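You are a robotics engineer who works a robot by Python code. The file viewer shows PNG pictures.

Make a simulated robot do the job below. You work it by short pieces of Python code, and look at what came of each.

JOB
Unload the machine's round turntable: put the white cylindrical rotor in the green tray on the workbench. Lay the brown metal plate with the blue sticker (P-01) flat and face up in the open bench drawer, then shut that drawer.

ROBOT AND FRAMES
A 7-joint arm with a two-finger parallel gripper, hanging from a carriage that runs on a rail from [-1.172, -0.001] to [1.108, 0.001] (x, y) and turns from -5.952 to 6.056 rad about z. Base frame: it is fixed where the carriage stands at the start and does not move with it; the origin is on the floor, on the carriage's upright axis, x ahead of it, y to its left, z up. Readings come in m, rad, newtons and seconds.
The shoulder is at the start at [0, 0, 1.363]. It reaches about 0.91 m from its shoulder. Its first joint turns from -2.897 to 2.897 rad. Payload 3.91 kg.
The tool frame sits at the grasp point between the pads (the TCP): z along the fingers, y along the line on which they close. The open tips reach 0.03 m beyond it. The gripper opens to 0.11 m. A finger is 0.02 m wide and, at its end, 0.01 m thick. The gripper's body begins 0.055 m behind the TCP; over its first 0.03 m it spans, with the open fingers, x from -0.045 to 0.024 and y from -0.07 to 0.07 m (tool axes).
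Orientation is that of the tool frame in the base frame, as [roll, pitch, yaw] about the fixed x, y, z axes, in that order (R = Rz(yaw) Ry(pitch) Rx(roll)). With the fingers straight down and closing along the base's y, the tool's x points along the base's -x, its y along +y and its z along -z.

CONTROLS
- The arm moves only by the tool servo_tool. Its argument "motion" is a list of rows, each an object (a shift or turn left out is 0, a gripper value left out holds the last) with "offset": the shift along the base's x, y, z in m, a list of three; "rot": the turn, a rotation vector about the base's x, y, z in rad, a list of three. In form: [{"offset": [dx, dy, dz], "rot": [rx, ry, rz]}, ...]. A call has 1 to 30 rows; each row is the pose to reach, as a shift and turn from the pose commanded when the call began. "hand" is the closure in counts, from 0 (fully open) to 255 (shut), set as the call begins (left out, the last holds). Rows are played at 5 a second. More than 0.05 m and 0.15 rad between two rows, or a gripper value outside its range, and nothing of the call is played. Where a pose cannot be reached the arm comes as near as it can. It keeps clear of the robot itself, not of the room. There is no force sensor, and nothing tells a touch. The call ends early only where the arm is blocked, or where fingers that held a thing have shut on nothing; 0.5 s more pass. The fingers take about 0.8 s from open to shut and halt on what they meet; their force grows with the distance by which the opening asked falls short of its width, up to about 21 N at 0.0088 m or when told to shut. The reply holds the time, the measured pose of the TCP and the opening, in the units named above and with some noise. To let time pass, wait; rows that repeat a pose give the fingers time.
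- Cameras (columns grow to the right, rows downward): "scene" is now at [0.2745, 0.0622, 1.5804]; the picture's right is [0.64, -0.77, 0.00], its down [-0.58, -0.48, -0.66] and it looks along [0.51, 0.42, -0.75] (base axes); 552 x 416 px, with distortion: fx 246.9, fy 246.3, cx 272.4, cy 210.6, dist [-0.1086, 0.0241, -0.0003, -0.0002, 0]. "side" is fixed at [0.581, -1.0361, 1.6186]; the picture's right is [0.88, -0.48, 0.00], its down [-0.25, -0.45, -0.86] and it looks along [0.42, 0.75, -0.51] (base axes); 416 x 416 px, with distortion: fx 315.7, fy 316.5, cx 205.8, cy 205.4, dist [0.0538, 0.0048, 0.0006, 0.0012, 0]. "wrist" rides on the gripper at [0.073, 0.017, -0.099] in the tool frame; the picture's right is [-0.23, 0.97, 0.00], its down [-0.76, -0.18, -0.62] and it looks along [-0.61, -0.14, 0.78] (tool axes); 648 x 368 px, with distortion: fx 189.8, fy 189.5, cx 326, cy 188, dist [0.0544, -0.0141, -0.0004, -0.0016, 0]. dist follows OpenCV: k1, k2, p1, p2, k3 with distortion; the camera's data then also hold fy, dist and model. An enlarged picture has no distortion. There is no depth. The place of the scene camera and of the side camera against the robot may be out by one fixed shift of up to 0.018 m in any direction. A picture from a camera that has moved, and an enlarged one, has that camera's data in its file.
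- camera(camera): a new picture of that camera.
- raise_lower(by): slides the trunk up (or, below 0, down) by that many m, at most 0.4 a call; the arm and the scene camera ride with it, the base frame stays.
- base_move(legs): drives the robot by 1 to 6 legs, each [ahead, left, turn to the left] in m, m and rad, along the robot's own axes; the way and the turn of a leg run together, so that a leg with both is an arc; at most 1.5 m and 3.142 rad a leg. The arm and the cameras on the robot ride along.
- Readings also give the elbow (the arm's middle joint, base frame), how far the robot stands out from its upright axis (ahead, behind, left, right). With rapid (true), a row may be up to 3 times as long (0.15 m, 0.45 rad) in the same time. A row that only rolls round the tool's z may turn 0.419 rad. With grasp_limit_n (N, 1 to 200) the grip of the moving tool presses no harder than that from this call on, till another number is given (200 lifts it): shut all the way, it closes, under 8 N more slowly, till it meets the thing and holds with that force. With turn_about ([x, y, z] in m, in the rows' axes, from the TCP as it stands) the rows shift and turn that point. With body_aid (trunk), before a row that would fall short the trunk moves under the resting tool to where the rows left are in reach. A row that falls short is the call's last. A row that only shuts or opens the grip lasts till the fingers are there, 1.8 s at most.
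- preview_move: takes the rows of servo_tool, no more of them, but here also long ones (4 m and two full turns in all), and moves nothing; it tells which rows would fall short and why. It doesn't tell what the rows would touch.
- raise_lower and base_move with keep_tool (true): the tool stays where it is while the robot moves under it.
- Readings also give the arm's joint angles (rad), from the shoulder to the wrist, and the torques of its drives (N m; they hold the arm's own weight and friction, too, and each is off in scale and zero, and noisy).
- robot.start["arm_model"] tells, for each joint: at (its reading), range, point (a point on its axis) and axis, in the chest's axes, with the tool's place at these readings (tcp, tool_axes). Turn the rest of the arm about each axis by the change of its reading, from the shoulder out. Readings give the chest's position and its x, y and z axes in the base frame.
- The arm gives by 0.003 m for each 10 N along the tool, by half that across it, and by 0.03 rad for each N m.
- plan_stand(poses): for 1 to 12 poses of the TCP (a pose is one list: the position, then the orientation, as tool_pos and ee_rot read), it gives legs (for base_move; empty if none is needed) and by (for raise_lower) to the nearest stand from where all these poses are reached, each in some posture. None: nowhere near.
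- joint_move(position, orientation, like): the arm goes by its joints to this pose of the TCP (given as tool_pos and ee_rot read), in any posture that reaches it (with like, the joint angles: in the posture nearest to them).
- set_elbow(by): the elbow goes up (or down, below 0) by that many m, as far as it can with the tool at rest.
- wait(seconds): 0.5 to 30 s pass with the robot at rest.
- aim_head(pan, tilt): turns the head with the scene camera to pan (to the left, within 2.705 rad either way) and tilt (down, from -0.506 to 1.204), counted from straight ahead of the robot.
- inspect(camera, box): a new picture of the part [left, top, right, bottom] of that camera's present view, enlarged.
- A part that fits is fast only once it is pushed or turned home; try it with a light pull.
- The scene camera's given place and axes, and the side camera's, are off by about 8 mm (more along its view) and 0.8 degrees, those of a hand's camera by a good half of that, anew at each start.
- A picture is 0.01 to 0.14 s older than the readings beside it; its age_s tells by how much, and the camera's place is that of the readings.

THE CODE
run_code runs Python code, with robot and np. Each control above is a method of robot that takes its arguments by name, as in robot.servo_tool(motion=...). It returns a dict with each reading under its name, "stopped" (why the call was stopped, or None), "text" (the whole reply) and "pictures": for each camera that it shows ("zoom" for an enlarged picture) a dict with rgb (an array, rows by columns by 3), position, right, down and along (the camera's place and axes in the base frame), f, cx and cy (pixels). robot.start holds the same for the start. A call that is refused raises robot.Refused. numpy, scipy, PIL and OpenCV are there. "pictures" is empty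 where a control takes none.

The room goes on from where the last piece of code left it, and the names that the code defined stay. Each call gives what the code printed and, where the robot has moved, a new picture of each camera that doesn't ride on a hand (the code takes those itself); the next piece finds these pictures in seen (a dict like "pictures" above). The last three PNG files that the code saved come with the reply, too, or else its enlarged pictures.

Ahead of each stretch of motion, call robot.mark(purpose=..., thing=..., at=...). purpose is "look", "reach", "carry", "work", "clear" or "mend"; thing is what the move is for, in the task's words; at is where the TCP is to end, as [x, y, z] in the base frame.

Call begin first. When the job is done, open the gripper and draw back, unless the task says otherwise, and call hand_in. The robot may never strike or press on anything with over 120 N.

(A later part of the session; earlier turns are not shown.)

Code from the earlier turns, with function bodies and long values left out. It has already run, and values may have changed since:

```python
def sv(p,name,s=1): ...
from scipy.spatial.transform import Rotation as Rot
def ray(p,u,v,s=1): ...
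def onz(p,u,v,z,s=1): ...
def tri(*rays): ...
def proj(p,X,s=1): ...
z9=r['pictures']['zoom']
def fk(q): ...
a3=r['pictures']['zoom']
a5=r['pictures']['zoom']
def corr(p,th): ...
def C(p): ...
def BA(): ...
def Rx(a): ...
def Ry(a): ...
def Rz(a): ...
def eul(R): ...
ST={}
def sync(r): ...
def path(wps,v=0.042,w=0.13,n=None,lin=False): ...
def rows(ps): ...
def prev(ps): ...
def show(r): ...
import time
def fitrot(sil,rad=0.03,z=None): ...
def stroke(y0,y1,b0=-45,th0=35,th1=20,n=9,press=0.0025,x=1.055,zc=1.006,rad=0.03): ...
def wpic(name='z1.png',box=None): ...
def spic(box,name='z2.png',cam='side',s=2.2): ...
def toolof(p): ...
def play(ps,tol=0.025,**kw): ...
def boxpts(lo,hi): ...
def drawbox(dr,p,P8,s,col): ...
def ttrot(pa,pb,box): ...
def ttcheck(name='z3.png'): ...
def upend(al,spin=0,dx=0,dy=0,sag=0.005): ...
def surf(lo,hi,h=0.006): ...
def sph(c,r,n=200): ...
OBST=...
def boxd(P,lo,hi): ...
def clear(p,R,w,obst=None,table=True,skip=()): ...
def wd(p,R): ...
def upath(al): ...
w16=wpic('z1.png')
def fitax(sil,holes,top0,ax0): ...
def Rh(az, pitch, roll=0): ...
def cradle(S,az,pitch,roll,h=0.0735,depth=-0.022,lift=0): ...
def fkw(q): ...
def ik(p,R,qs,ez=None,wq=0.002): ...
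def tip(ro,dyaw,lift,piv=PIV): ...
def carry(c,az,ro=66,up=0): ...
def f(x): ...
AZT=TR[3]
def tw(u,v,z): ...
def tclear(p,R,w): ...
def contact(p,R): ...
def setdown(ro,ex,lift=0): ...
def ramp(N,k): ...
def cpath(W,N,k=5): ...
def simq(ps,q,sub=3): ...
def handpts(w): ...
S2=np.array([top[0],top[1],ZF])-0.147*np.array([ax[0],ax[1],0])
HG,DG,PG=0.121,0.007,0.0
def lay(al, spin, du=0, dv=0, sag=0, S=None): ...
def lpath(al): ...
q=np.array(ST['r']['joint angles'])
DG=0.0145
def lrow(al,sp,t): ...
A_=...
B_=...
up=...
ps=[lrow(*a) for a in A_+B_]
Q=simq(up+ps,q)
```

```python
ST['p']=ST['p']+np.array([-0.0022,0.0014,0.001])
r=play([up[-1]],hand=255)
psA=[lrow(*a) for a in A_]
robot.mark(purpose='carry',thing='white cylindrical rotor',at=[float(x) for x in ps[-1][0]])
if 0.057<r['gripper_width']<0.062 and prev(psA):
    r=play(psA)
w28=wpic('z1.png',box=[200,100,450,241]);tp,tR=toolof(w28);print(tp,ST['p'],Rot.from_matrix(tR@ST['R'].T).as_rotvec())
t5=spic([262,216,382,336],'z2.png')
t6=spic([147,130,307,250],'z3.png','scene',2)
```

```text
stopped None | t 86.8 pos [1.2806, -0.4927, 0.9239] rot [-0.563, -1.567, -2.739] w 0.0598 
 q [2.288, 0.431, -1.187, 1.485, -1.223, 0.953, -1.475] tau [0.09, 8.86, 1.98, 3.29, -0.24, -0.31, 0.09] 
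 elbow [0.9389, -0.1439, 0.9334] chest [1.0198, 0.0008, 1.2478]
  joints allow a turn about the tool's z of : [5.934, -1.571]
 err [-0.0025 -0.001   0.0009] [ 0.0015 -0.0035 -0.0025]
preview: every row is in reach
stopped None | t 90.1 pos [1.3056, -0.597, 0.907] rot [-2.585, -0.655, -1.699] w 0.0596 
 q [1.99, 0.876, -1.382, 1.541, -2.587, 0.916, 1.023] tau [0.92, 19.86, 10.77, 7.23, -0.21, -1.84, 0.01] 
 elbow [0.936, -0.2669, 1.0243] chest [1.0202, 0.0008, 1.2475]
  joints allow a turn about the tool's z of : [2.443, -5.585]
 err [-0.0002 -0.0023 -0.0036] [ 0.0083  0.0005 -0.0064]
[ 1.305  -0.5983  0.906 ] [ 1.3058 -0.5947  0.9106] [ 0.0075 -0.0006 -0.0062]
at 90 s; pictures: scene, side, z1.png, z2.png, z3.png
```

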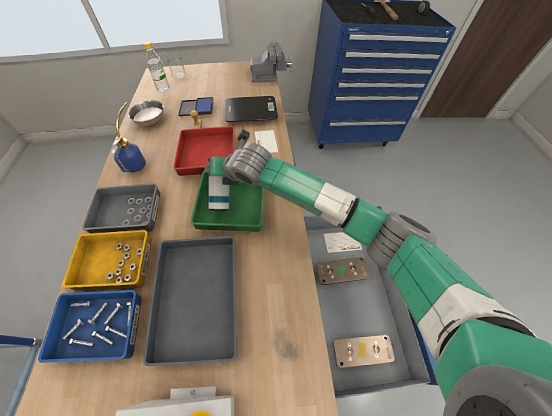

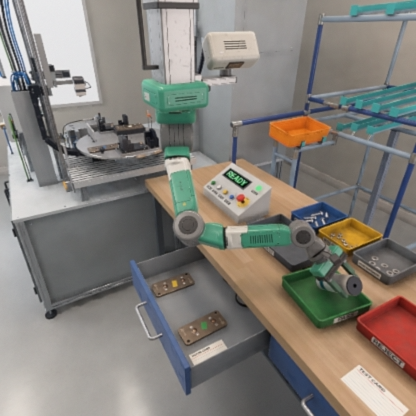

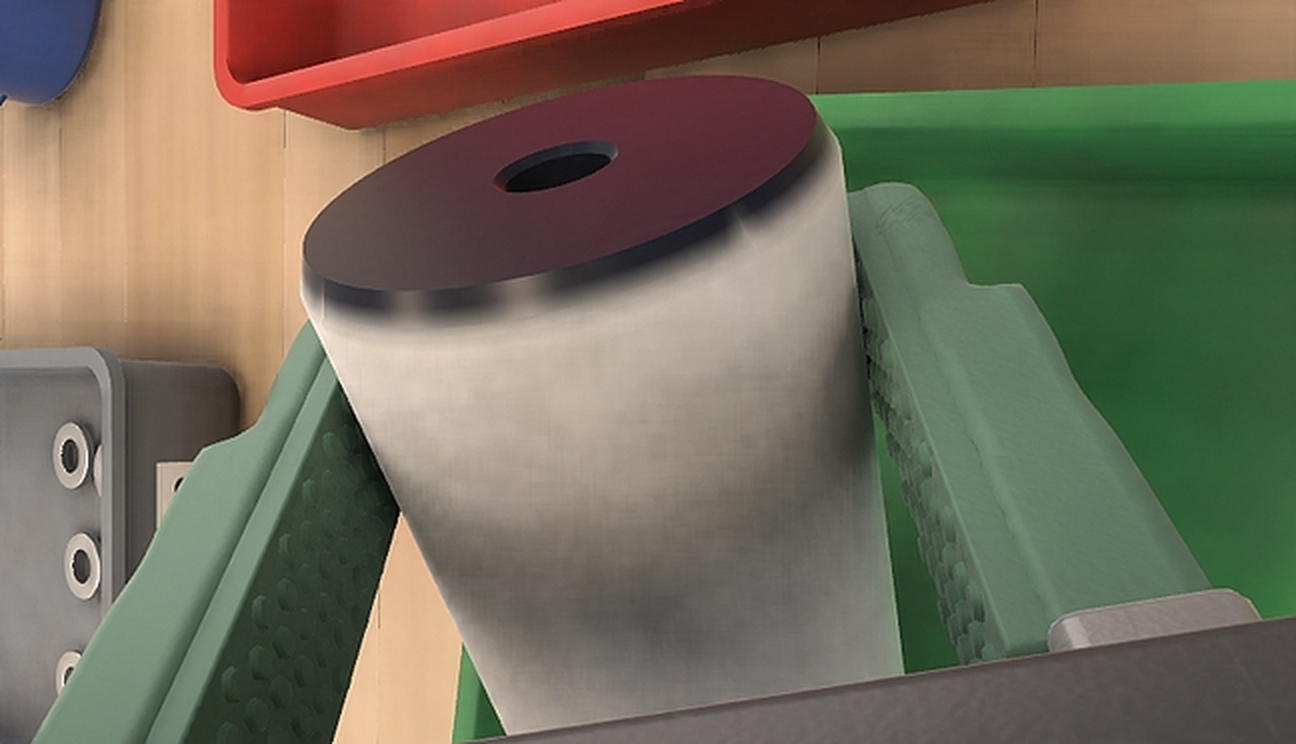

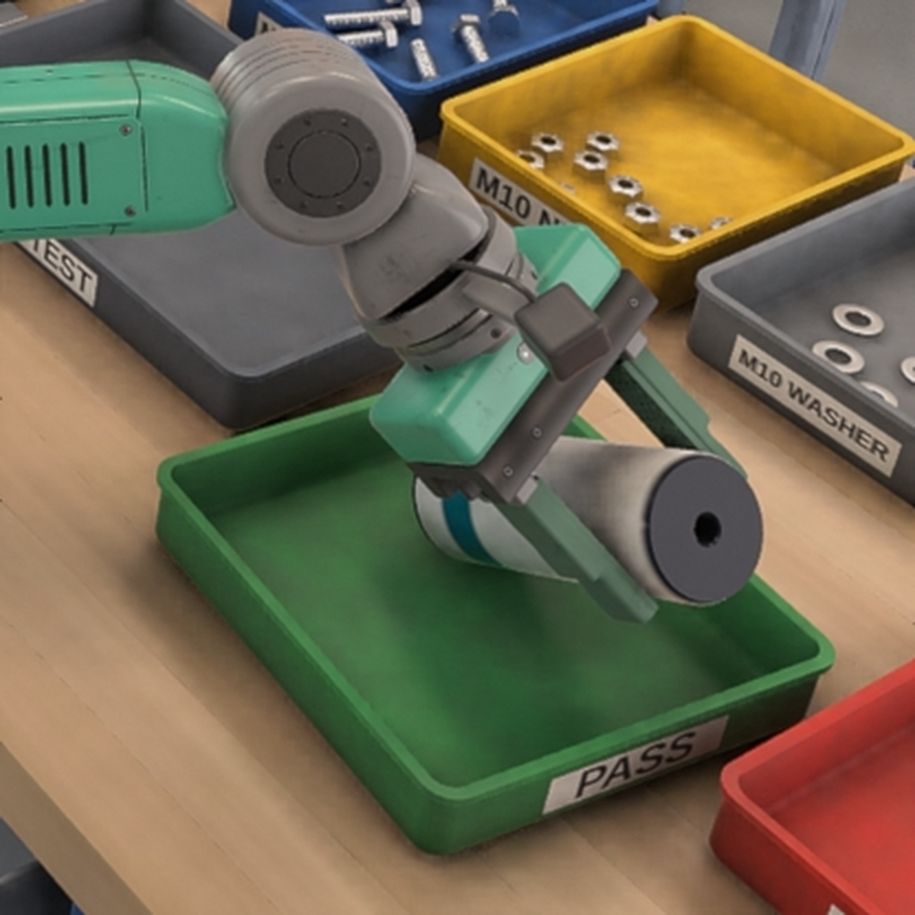

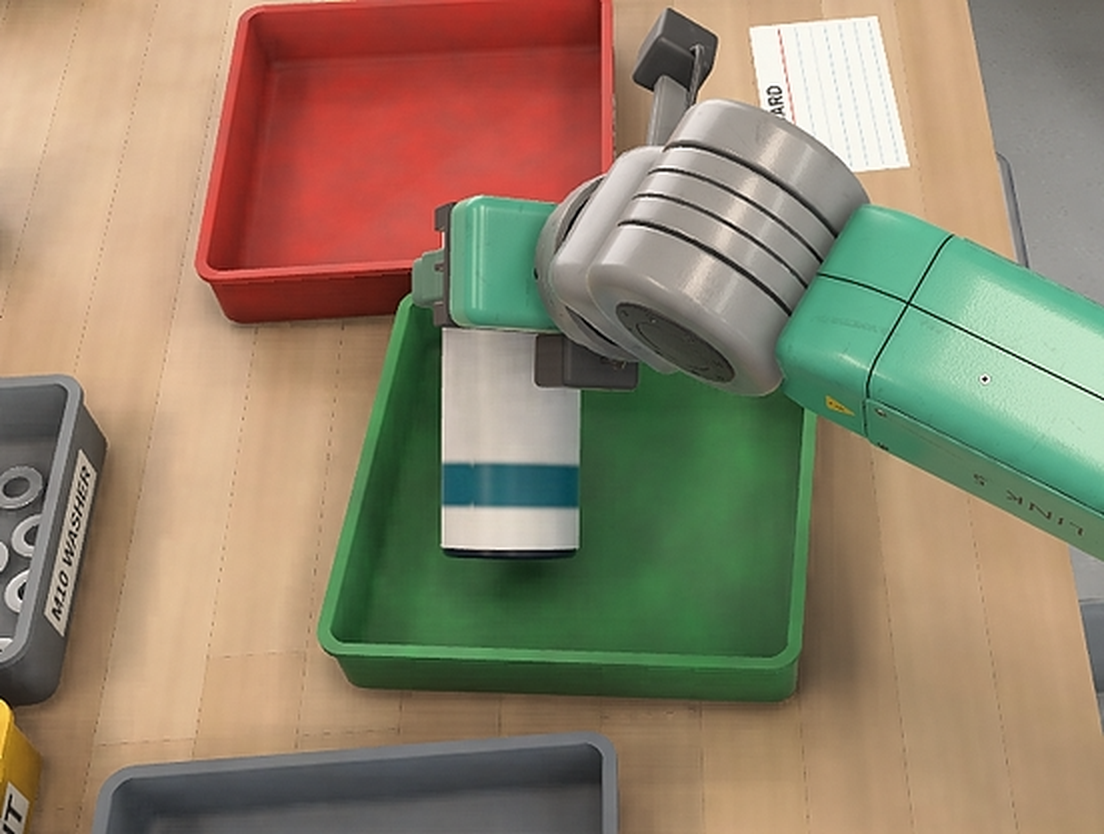

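```python
psB=[lrow(*a) for a in B_[:8]+[(20.5,16.5,1)]]
psB=[(p+[0,0.001,0.0015],R) for p,R in psB]
if prev(psB): r=play(psB)
w29=wpic('z1.png',box=[200,100,450,241]);tp,tR=toolof(w29);print(tp,ST['p'],Rot.from_matrix(tR@ST['R'].T).as_rotvec())
t5=spic([262,216,382,336],'z2.png')
t6=spic([147,130,307,250],'z3.png','scene',2)
```

```text
preview: every row is in reach
stopped None | t 92.2 pos [1.3058, -0.574, 0.8846] rot [-2.849, -0.354, -1.699] w 0.0596 
 q [1.829, 0.969, -1.323, 1.41, -2.409, 1.269, 1.126] tau [1.1, 26.3, 13.0, 6.81, -0.23, -1.38, -0.12] 
 elbow [0.9745, -0.2946, 1.0552] chest [1.0184, 0.001, 1.247]
  joints allow a turn about the tool's z of : [2.269, -4.538]
 err [ 0.0003  0.0009 -0.0032] [ 0.0032 -0.0048 -0.0036]
[ 1.3063 -0.5751  0.8838] [ 1.3055 -0.5749  0.8878] [ 0.0024 -0.0052 -0.0017]
at 92 s; pictures: scene, side, z1.png, z2.png, z3.png
```

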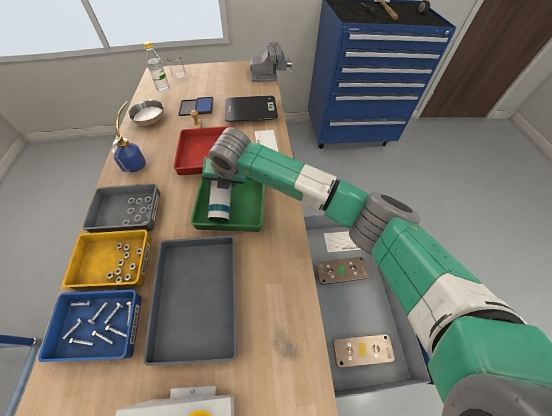

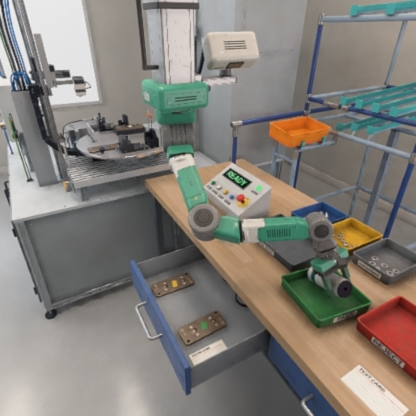

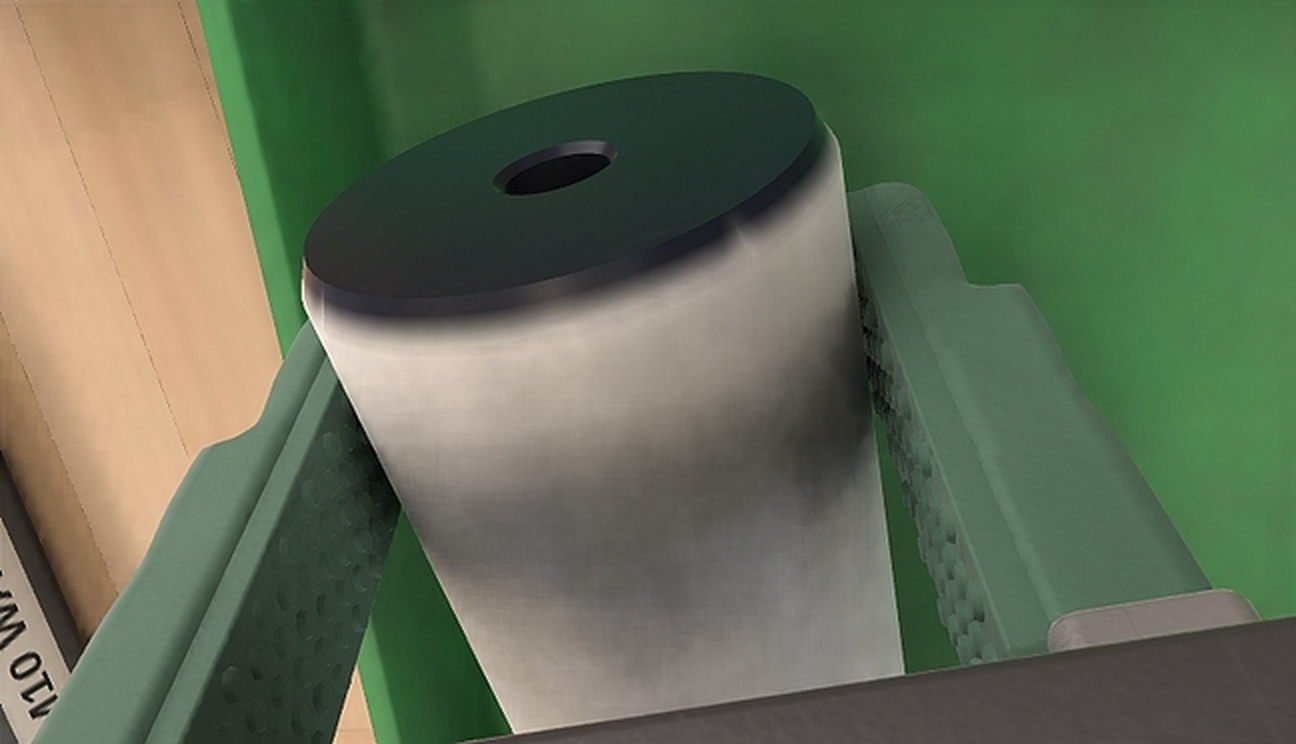

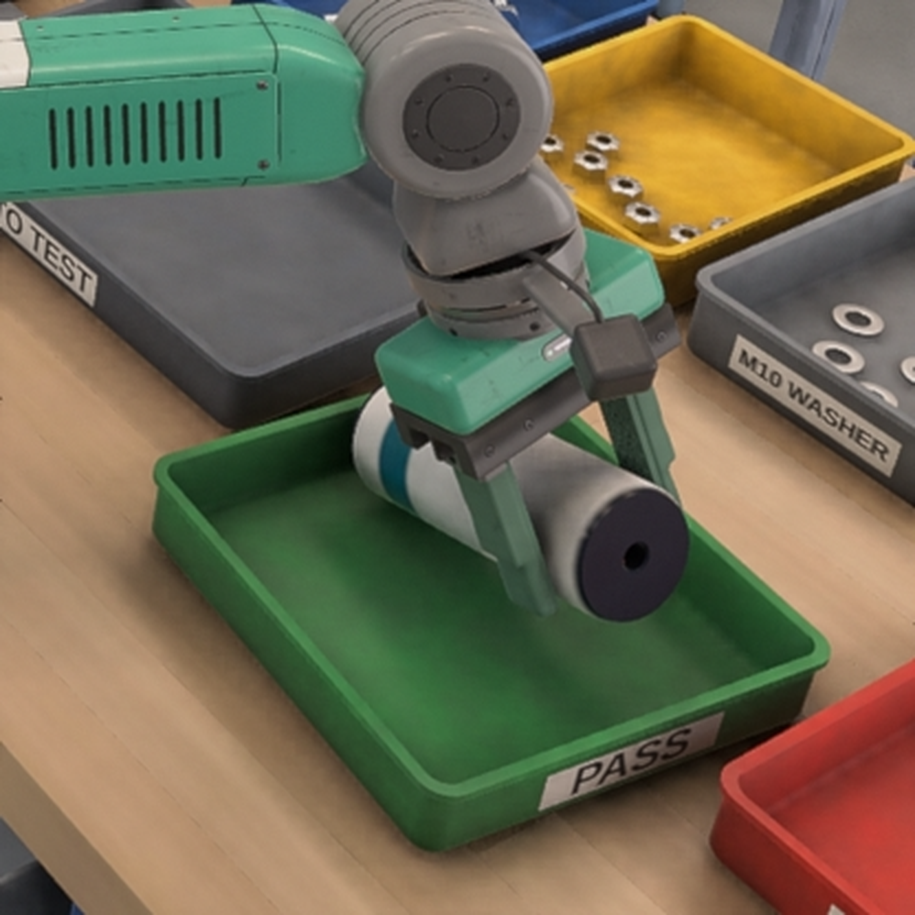

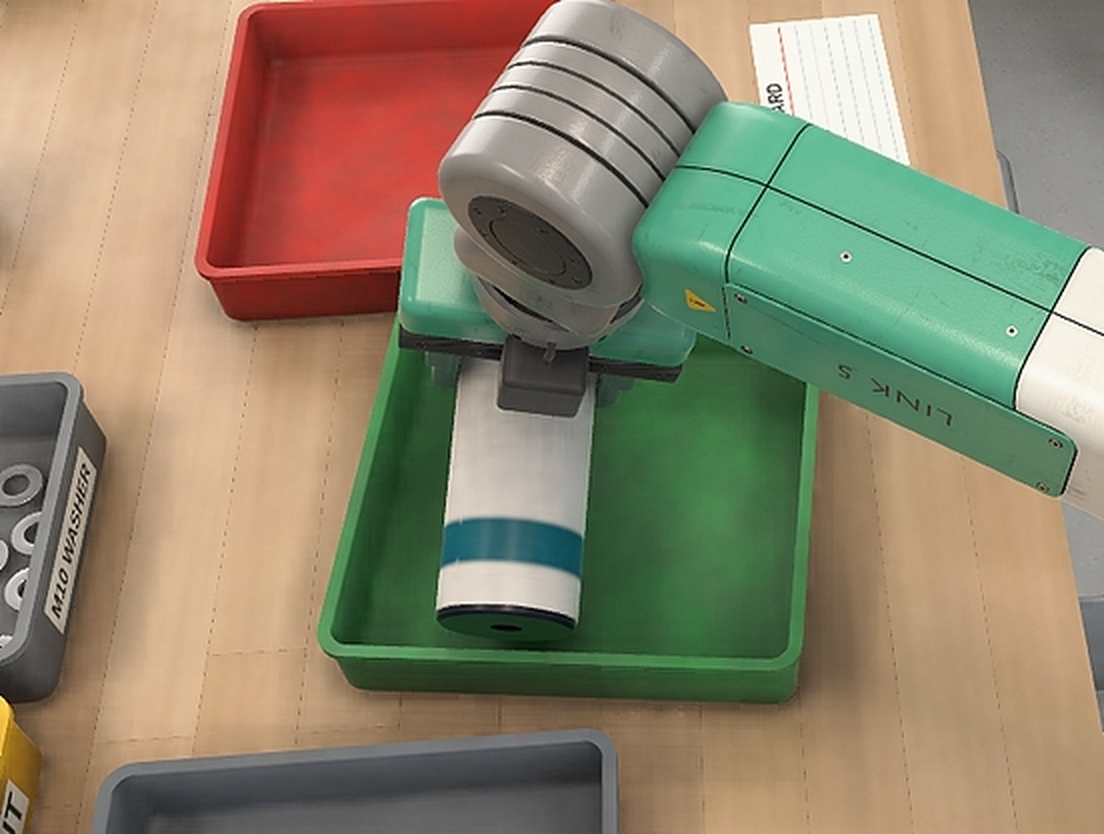

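```python
psC=[lrow(a,16,1) for a in (18.5,15,11,7.5,4.5,2.2,0.7,0)]
psC=[(p+[0,0.001,dz],R) for (p,R),dz in zip(psC,[.0015,.0015,.001,.001,0,-.0005,-.001,-.0025])]
r=play(psC)
w30=wpic('z1.png');tp,tR=toolof(w30);print(tp,ST['p'],(tp+DG*tR[:,2]))
```

```text
stopped None | t 94.2 pos [1.3041, -0.5949, 0.8481] rot [-2.867, 0.0, -1.69] w 0.0596 
 q [1.613, 1.054, -1.168, 0.89, -2.032, 1.318, 0.838] tau [3.2, 25.86, 7.81, 1.48, -0.54, -1.75, 0.3] 
 elbow [1.0366, -0.3164, 1.0836] chest [1.0201, 0.0016, 1.2457]
  joints allow a turn about the tool's z of : [2.269, -3.84]
 err [0.001  0.0026 0.0037] [0.0006 0.0046 0.0038]
[ 1.3019 -0.5945  0.848 ] [ 1.3031 -0.5975  0.8444] [ 1.3058 -0.595   0.834 ]
at 94 s; pictures: scene, side, z1.png
```

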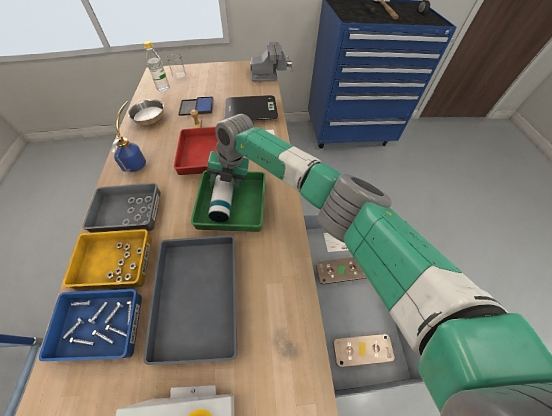

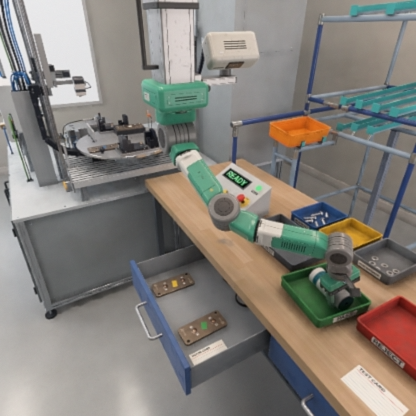

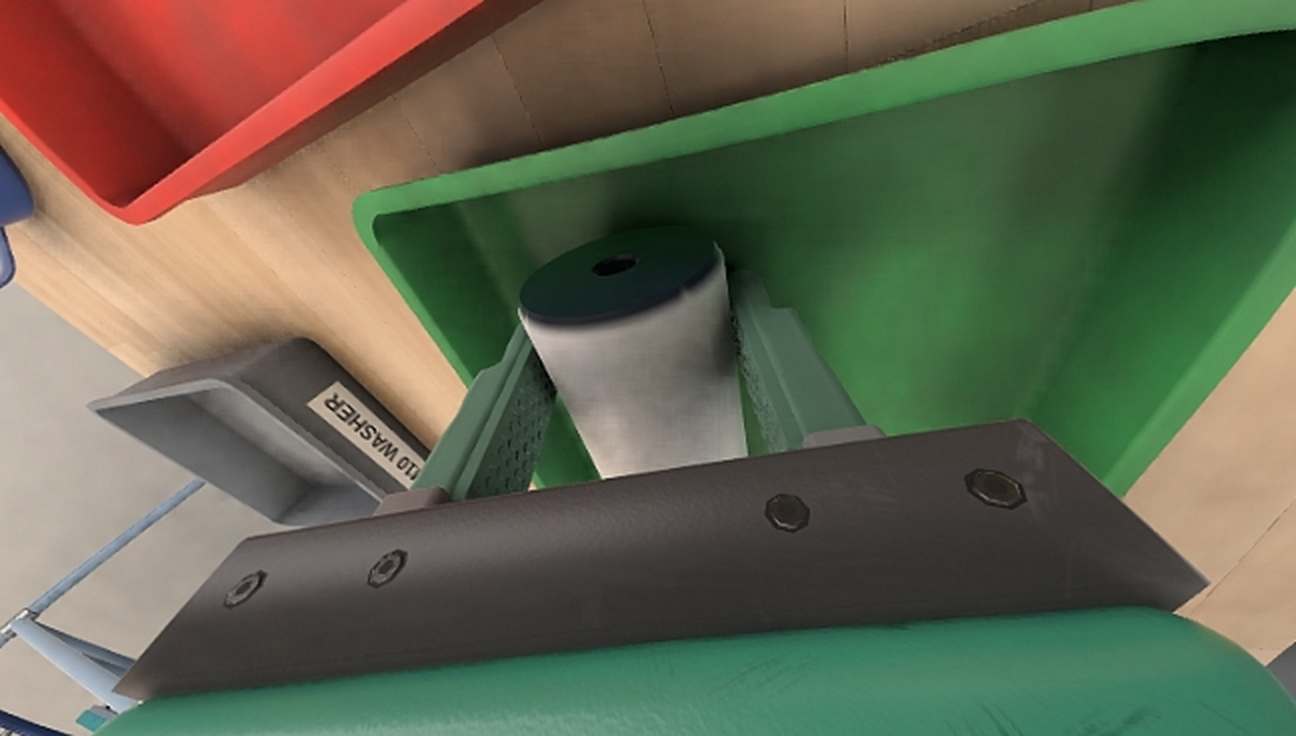

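```python
p0,R0=ST['p'].copy(),ST['R'].copy()
pu=p0-0.13*R0[:,2]+[0,0.02,0]
robot.mark(purpose='clear',thing='white cylindrical rotor',at=[float(x) for x in pu])
r=play([(p0+[0,0.0005,0.002],R0)],hand=84)
r=play(path([(p0-0.055*R0[:,2],R0),(pu,R0)],v=0.035))
time.sleep(1)
w31=wpic('z1.png');t5=spic([262,216,382,336],'z2.png')
A5,Z9=C(a5),C(z9)
print('carriage plate',tri(ray(A5,248,521,2),ray(Z9,226,418,2.4)),tri(ray(A5,298,521,2),ray(Z9,253,416,2.4)))
o1,d1=ray(A5,240,650,2);o2,d2=ray(Z9,250,600,2.4);t=np.linalg.solve(np.c_[d1[:2],-d2[:2]],(o2-o1)[:2]);print('rod',o1+d1*t[0])
print('post',tri(ray(C(a3),122,88,2),ray(Z9,302,707,2.4)))
W=C(w16)
for uv in [(349,91),(514,196),(431,143)]: print(onz(W,*uv,0.988,2))
print('divider foot',onz(W,572,93,0.98,2),onz(C(a3),612,172,0.98,2))
```

```text
stopped None | t 94.9 pos [1.3049, -0.5964, 0.8449] rot [-2.864, -0.001, -1.692] w 0.0741 
 q [1.609, 1.052, -1.166, 0.878, -2.032, 1.307, 0.831] tau [1.52, 23.25, 6.45, 2.54, 0.29, -0.46, 0.23] 
 elbow [1.0372, -0.3151, 1.0866] chest [1.0191, 0.0009, 1.2471]
  joints allow a turn about the tool's z of : [2.269, -3.84]
 err [ 0.0018  0.0006 -0.0015] [-0.0008  0.0018  0.0018]
stopped None | t 96.4 pos [1.2675, -0.5722, 0.9701] rot [-2.862, -0.003, -1.694] w 0.0738 
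 q [1.817, 1.117, -1.152, 1.3, -1.99, 1.569, 1.018] tau [1.51, 22.56, 9.1, 2.47, 0.37, -0.5, 0.14] 
 elbow [0.9694, -0.3226, 1.1031] chest [1.0191, 0.0009, 1.2471]
  joints allow a turn about the tool's z of : [2.094, -4.014]
 err [-0.      0.0009  0.0007] [-0.003   0.     -0.0002]
carriage plate (array([0.6883, 0.8647, 1.3025]), [0.0025, 0.0025]) (array([0.7152, 0.87  , 1.3021]), [0.0018, 0.0018])
rod [0.6677 0.8602 1.2267]
post (array([0.6936, 0.8921, 0.9779]), [0.0066, 0.0066])
[0.8144 0.7267 0.988 ]
[0.9621 0.7833 0.988 ]
[0.8891 0.7554 0.988 ]
divider foot [0.8715 0.8872 0.98  ] [0.8792 0.8883 0.98  ]
at 96 s; pictures: scene, side, z1.png, z2.png
```

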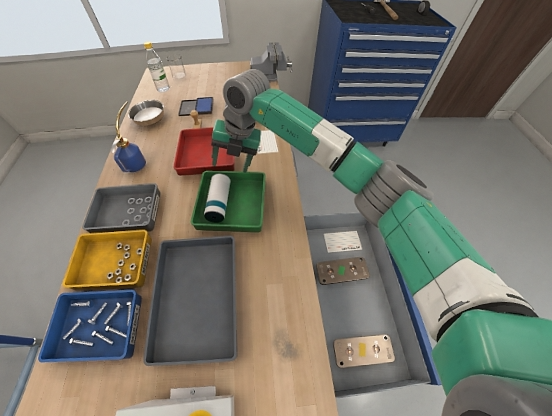

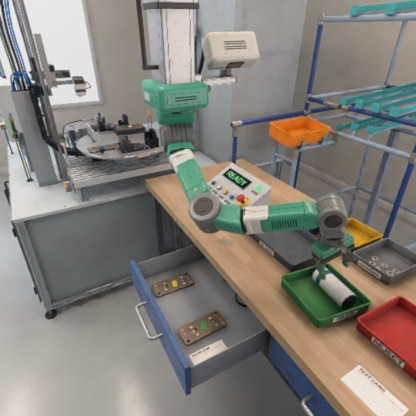

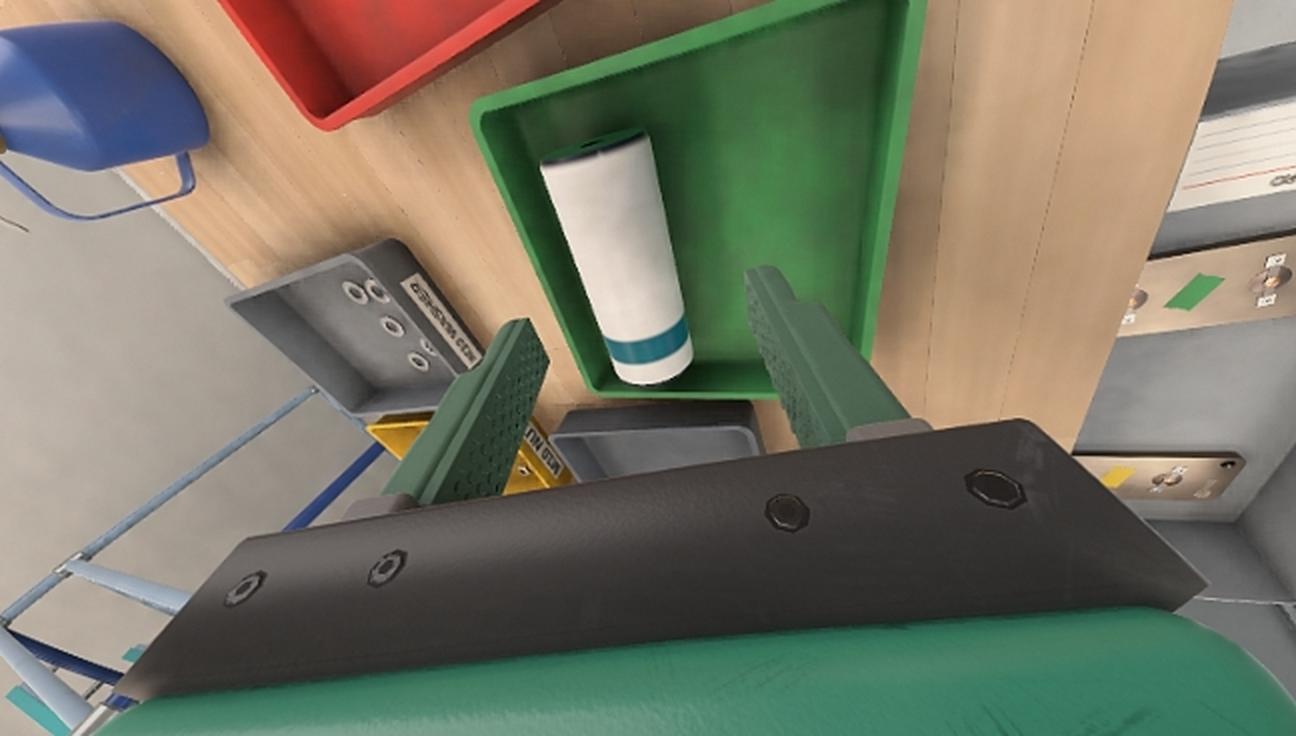

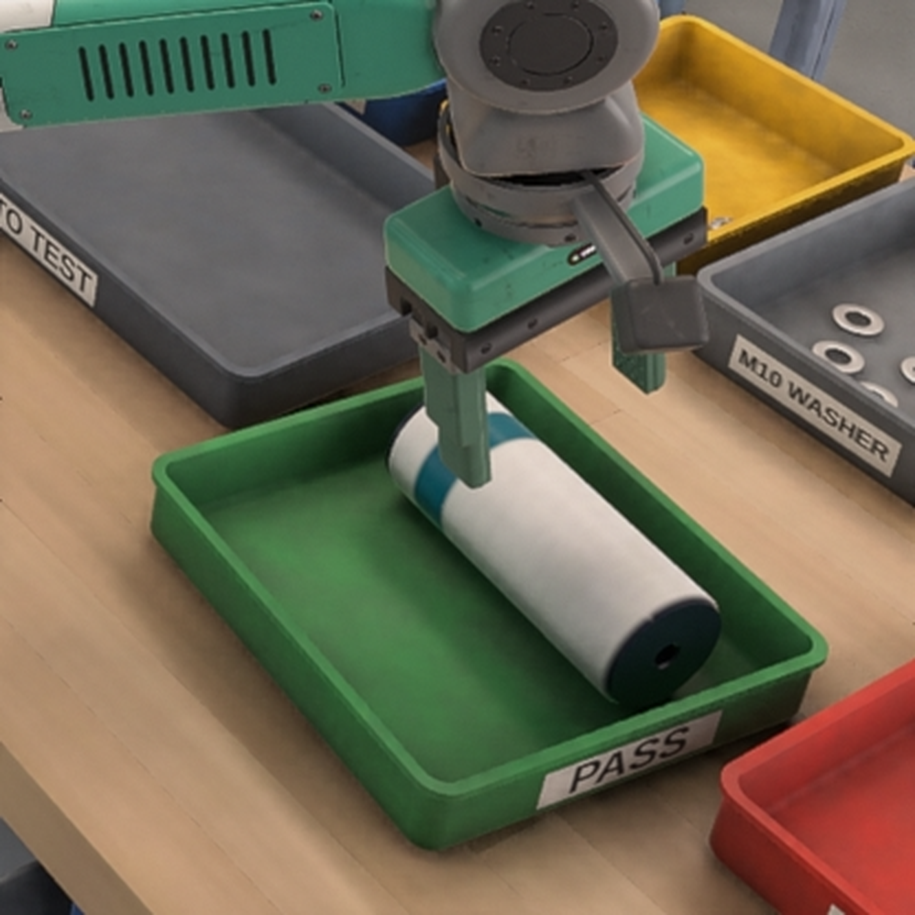

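```python
OBST['mast']=((.62,.82,.75),(.73,1.05,2.2))
def ppose(M,psi,th,dz=0.0,roll=0):
    R=Rz(psi)@Rx(roll)@Rz(-psi)@Rh(psi,90-th)
    m=np.array([M[0],M[1],ZP+0.01*np.sin(np.radians(th))+dz]);return m-0.03*R[:,2],R
ZP=0.9775
r=ST['r'];ch=np.array(r['chest position']);q=np.array(r['joint angles'])
ps=path([([1.43,-0.30,1.08],Rh(-65,82)),([1.50,0.03,1.15],Rh(-25,75)),([1.37,0.38,1.19],Rh(10,66)),([1.10,0.58,1.19],Rh(29,60))],v=0.05,w=0.13)
print(len(ps));Q=simq(ps,q)
for qq in Q[::4]: print(qq.round(2),fkw(qq)[2][3].round(3))
print(min(clear(p,R,.11) for p,R in ps[10:]))
prev(ps)
```

```text
32
[ 1.81  1.12 -1.16  1.36 -2.    1.59  1.05] [ 0.972 -0.324  1.106]
[ 1.65  1.2  -1.22  1.7  -1.99  1.79  1.25] [ 1.026 -0.337  1.13 ]
[ 1.37  1.3  -1.23  1.89 -1.9   1.95  1.41] [ 1.119 -0.332  1.165]
[ 1.03  1.39 -1.21  1.99 -1.84  1.96  1.49] [ 1.227 -0.285  1.195]
[ 0.66  1.48 -1.21  1.98 -1.82  1.94  1.53] [ 1.32  -0.191  1.229]
[ 0.26  1.57 -1.22  1.95 -1.82  1.93  1.63] [ 1.372 -0.057  1.261]
[-0.13  1.65 -1.28  1.85 -1.86  1.89  1.65] [1.366 0.079 1.284]
[-0.53  1.69 -1.35  1.72 -1.9   1.88  1.75] [1.305 0.209 1.299]
(0.0822, 'f-', 'rtall')
preview: every row is in reach
at 96 s; pictures: scene, side
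```

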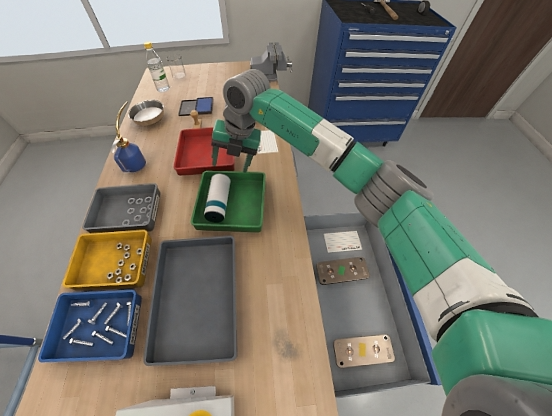

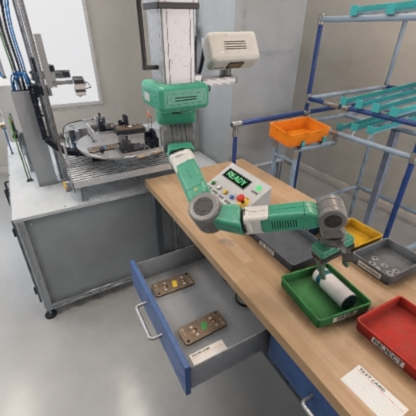

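```python
ps=path([([1.42,-0.30,1.07],Rh(-60,76)),([1.50,0.03,1.13],Rh(-15,66)),([1.37,0.38,1.17],Rh(18,60)),([1.12,0.57,1.185],Rh(30,58))],v=0.054,w=0.14)
print(len(ps));Q=simq(ps,q);print(Q[:,5].max())
robot.mark(purpose='reach',thing='brown metal plate with the blue sticker (P-01)',at=[0.876,0.747,1.011])
if len(ps)<=30 and prev(ps):
    r=play(ps,hand=0)
    r=robot.base_move(legs=[[-0.225,0,0]]);show(r)
    r=robot.raise_lower(by=-0.035);show(r);sync(r)
    r=robot.aim_head(pan=1.72,tilt=0.62);show(r)
    c1=spic([217,160,327,243],'z2.png','scene',2)
    w32=wpic('z1.png');print(toolof(w32)[0])
```

```text
32
1.9041686115549514
at 96 s; pictures: none, as the robot has not moved
```

```python
ps=path([([1.41,-0.30,1.07],Rh(-60,76)),([1.485,0.03,1.13],Rh(-15,66)),([1.37,0.36,1.17],Rh(18,60)),([1.20,0.53,1.19],Rh(30,58))],v=0.054,w=0.14)
print(len(ps));Q=simq(ps,q);print(Q[:,5].max())
if len(ps)<=30 and prev(ps):
    r=play(ps,hand=0)
    r=robot.base_move(legs=[[-0.225,0,0]]);show(r)
    r=robot.raise_lower(by=-0.035);show(r);sync(r)
    r=robot.aim_head(pan=1.72,tilt=0.62);show(r)
    c1=spic([217,160,327,243],'z2.png','scene',2)
    w32=wpic('z1.png');print(toolof(w32)[0])
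```

```text
29
1.906240792317497
preview: every row is in reach
stopped None | t 102.7 pos [1.1981, 0.5265, 1.1896] rot [3.14, -0.557, 0.519] w 0.1099 
 q [-0.492, 1.813, -1.459, 1.799, -1.859, 1.726, 1.724] tau [2.27, 18.02, 10.85, -3.05, -0.59, -0.31, 0.15] 
 elbow [1.3084, 0.1948, 1.3353] chest [1.0191, 0.0009, 1.2473]
  joints allow a turn about the tool's z of : [1.396, -3.316]
 err [-0.0019 -0.0035 -0.0004] [-0.0019  0.0006 -0.0054]
stopped None | t 104.6 pos [0.9723, 0.5255, 1.1898] rot [-3.142, -0.557, 0.519] w 0.1099 
 q [-0.49, 1.813, -1.459, 1.799, -1.859, 1.726, 1.724] tau [1.58, 18.19, 10.67, -3.44, -0.48, -0.24, 0.16] 
 elbow [1.0815, 0.1925, 1.337] chest [0.7926, -0.0001, 1.2477]
stopped None | t 105.5 pos [0.9706, 0.5254, 1.1548] rot [-3.142, -0.557, 0.519] w 0.1099 
 q [-0.49, 1.812, -1.459, 1.801, -1.861, 1.728, 1.724] tau [1.94, 19.39, 10.43, -3.24, -0.53, -0.3, 0.2] 
 elbow [1.0807, 0.1922, 1.3031] chest [0.7929, -0.0001, 1.2141]
stopped None | t 108.8 pos [0.9707, 0.5255, 1.1546] rot [-3.142, -0.557, 0.519] w 0.1099 
 q [-0.49, 1.81, -1.459, 1.801, -1.862, 1.726, 1.726] tau [2.01, 18.83, 10.37, -3.24, -0.52, -0.21, 0.15] 
 elbow [1.0807, 0.1922, 1.3031] chest [0.7919, -0.0002, 1.215]
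[0.9719 0.5265 1.155 ]
at 109 s; pictures: scene, side, z2.png, z1.png
```

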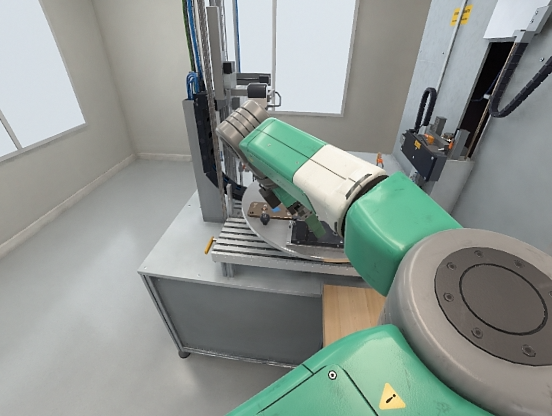

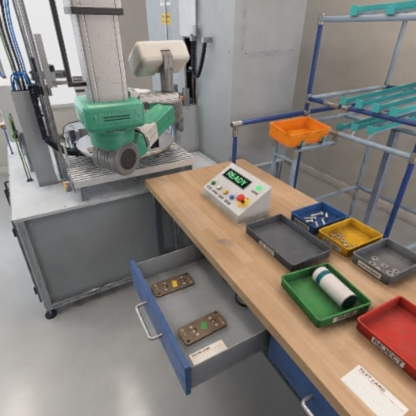

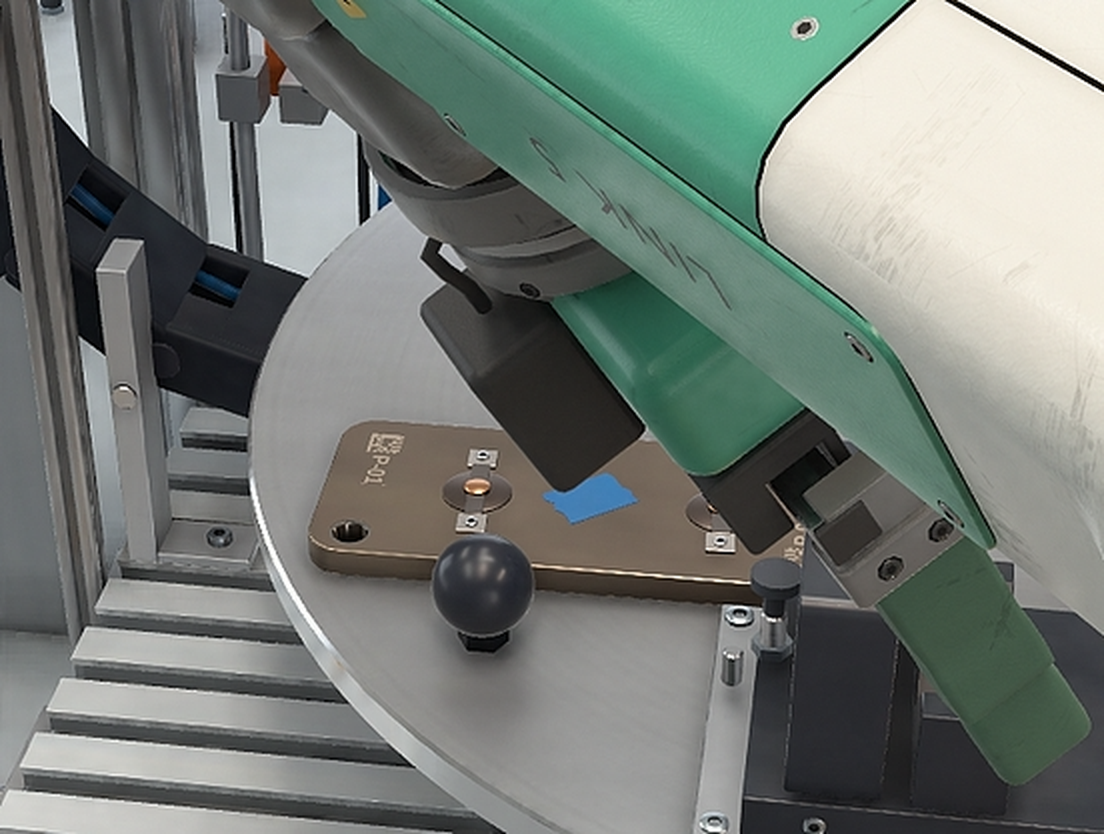

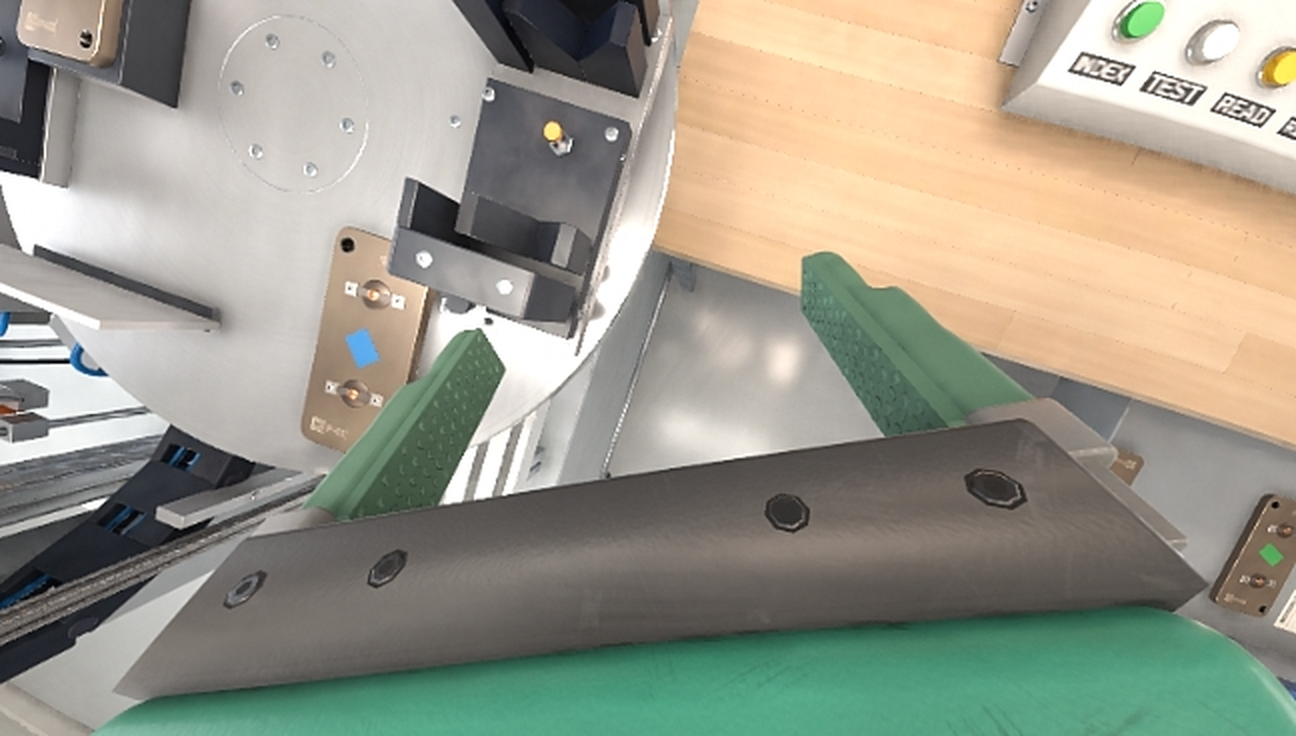

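```python
OBST['thumb']=((.943,.64,.97),(.967,.68,1.042))
ST['p']=(toolof(w32)[0]+np.array([0.9707,0.5255,1.1547]))/2;ST['r']=r
M0=np.array([0.887,0.7545])
pp,pR=ppose(M0,29.5,30,0.028)
ps=path([([0.895,0.66,1.125],pR),([0.876,0.735,1.075],pR),(pp,pR)],v=0.035)
print(min(clear(p,R,.11) for p,R in ps),max(wd(*x) for x in ps),clear(*ppose(M0,29.5,30,0.002),.11,skip=('f+','f-')))
if min(clear(p,R,.11) for p,R in ps)[0]>0.01 and prev(ps):
    r=play(ps)
    c2=spic([217,160,327,243],'z2.png','scene',2)
    w33=wpic('z1.png',box=[150,40,510,244]);tp,tR=toolof(w33);print(tp,ST['p'],Rot.from_matrix(tR@ST['R'].T).as_rotvec())
```

```text
(0.0173, 'f+', 'knob') 0.6969 (0.0057, 'f+', 'knob')
preview: every row is in reach
stopped None | t 111.2 pos [0.8734, 0.7477, 1.0399] rot [3.139, -0.524, 0.519] w 0.1099 
 q [-1.346, 1.599, -1.669, 0.501, -1.984, 1.428, 1.363] tau [1.89, 27.61, 4.79, -2.17, -0.57, -0.58, 0.23] 
 elbow [0.8401, 0.3512, 1.2203] chest [0.792, -0.0002, 1.215]
  joints allow a turn about the tool's z of : [1.571, -4.363]
 err [-0.0005  0.0006  0.0034] [-0.0018 -0.0015  0.0028]
[0.8735 0.7469 1.0386] [0.8739 0.7471 1.0365] [-0.0001  0.0004  0.0035]
at 111 s; pictures: scene, side, z2.png, z1.png
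```

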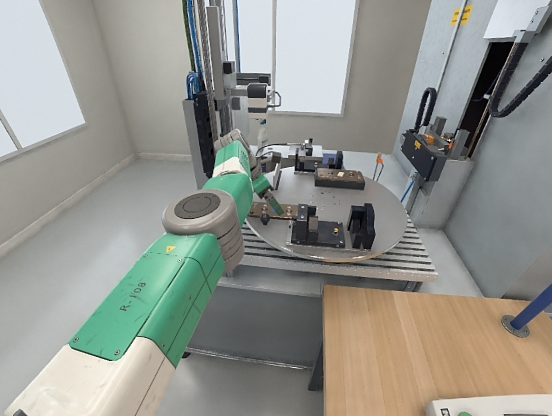

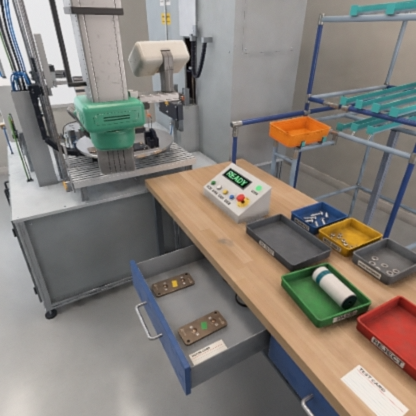

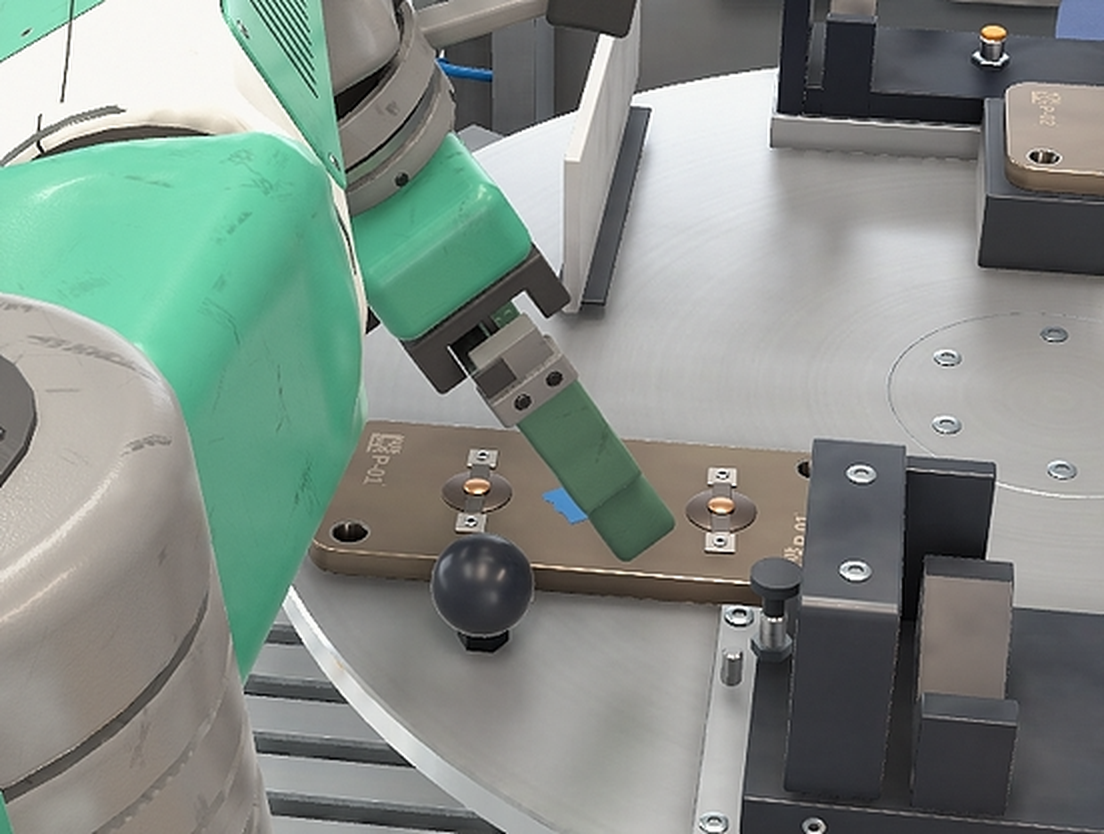

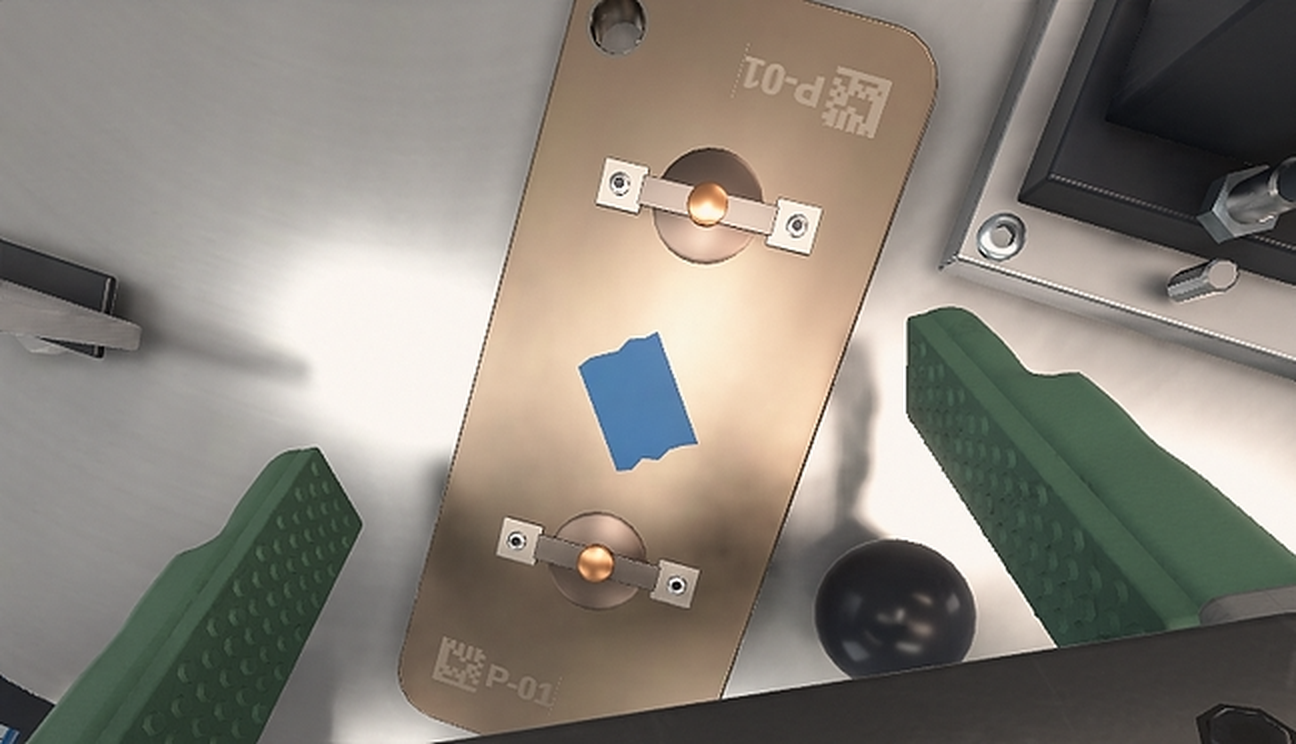

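```python
W=C(w33);C2=C(c2)
prs=[((516,541),(483,456)),((676,585),(471,521)),((619,183),(722,473)),((798,225),(720,541))]
for a,b in prs: print(tri(ray(W,*a,2),ray(C2,*b,2)))
W16=C(w16)
for a,b in [((516,541),(431,102)),((676,585),(381,117)),((619,183),(483,172)),((798,225),(432,190)),((617,25),(514,196))]: print('ww',tri(ray(W,*a,2),ray(W16,*b,2)))
def plate(W,far,near,scr,z=0.988):
    F=np.array([onz(W,*uv,z,2)[:2] for uv in far]);N=np.array([onz(W,*uv,z,2)[:2] for uv in near]);Sx=np.array([onz(W,*uv,z+.0015,2)[:2] for uv in scr])
    u=(F[1]-F[0])+(N[1]-N[0]);u/=np.linalg.norm(u);n=np.array([-u[1],u[0]]);c=Sx.mean(0)
    print('yaw',np.degrees(np.arctan2(u[1],u[0])),'centre',c,'edges',(F-c)@n,(N-c)@n,'screws u',(Sx-c)@u,'n',(Sx-c)@n)
    return c,np.degrees(np.arctan2(u[1],u[0]))
pc,pa=plate(W,[(403,650),(572,5)],[(722,690),(931,105)],[a for a,b in prs])
print('knob',onz(W,895,618,0.998,2),'silver corner',onz(W,958,256,0.988,2),onz(W,941,267,0.978,2),'divider',onz(W,140,335,0.978,2),onz(W,116,276,0.98,2))
print('ends',onz(W,850,13,.988,2),onz(W,460,727,.988,2))
```

```text
(array([0.8546, 0.7701, 0.9905]), [0.0004, 0.0004])
(array([0.857 , 0.7322, 0.9908]), [0.0005, 0.0005])
(array([0.9342, 0.7705, 0.9915]), [0.0004, 0.0004])
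(array([0.9367, 0.7326, 0.9913]), [0.0005, 0.0005])
ww (array([0.8555, 0.7714, 0.9924]), [0.0017, 0.0017])
ww (array([0.8583, 0.7337, 0.9936]), [0.0014, 0.0014])
ww (array([0.935 , 0.7725, 0.9908]), [0.0016, 0.0016])
ww (array([0.937 , 0.7343, 0.9925]), [0.0016, 0.0016])
ww (array([0.964 , 0.7818, 0.9896]), [0.001, 0.001])
yaw 0.6420875609534792 centre [0.8962 0.7516] edges [0.0389 0.0391] [-0.0368 -0.037 ] screws u [-0.0412 -0.0392  0.0392  0.0413] n [ 0.0192 -0.0189  0.0191 -0.0193]
knob [0.8677 0.687  0.998 ] silver corner [0.9416 0.6996 0.988 ] [0.9415 0.6999 0.978 ] divider [0.8707 0.8792 0.978 ] [0.8829 0.8864 0.98  ]
ends [0.9786 0.7366 0.988 ] [0.8055 0.7707 0.988 ]
at 111 s; pictures: none, as the robot has not moved
```

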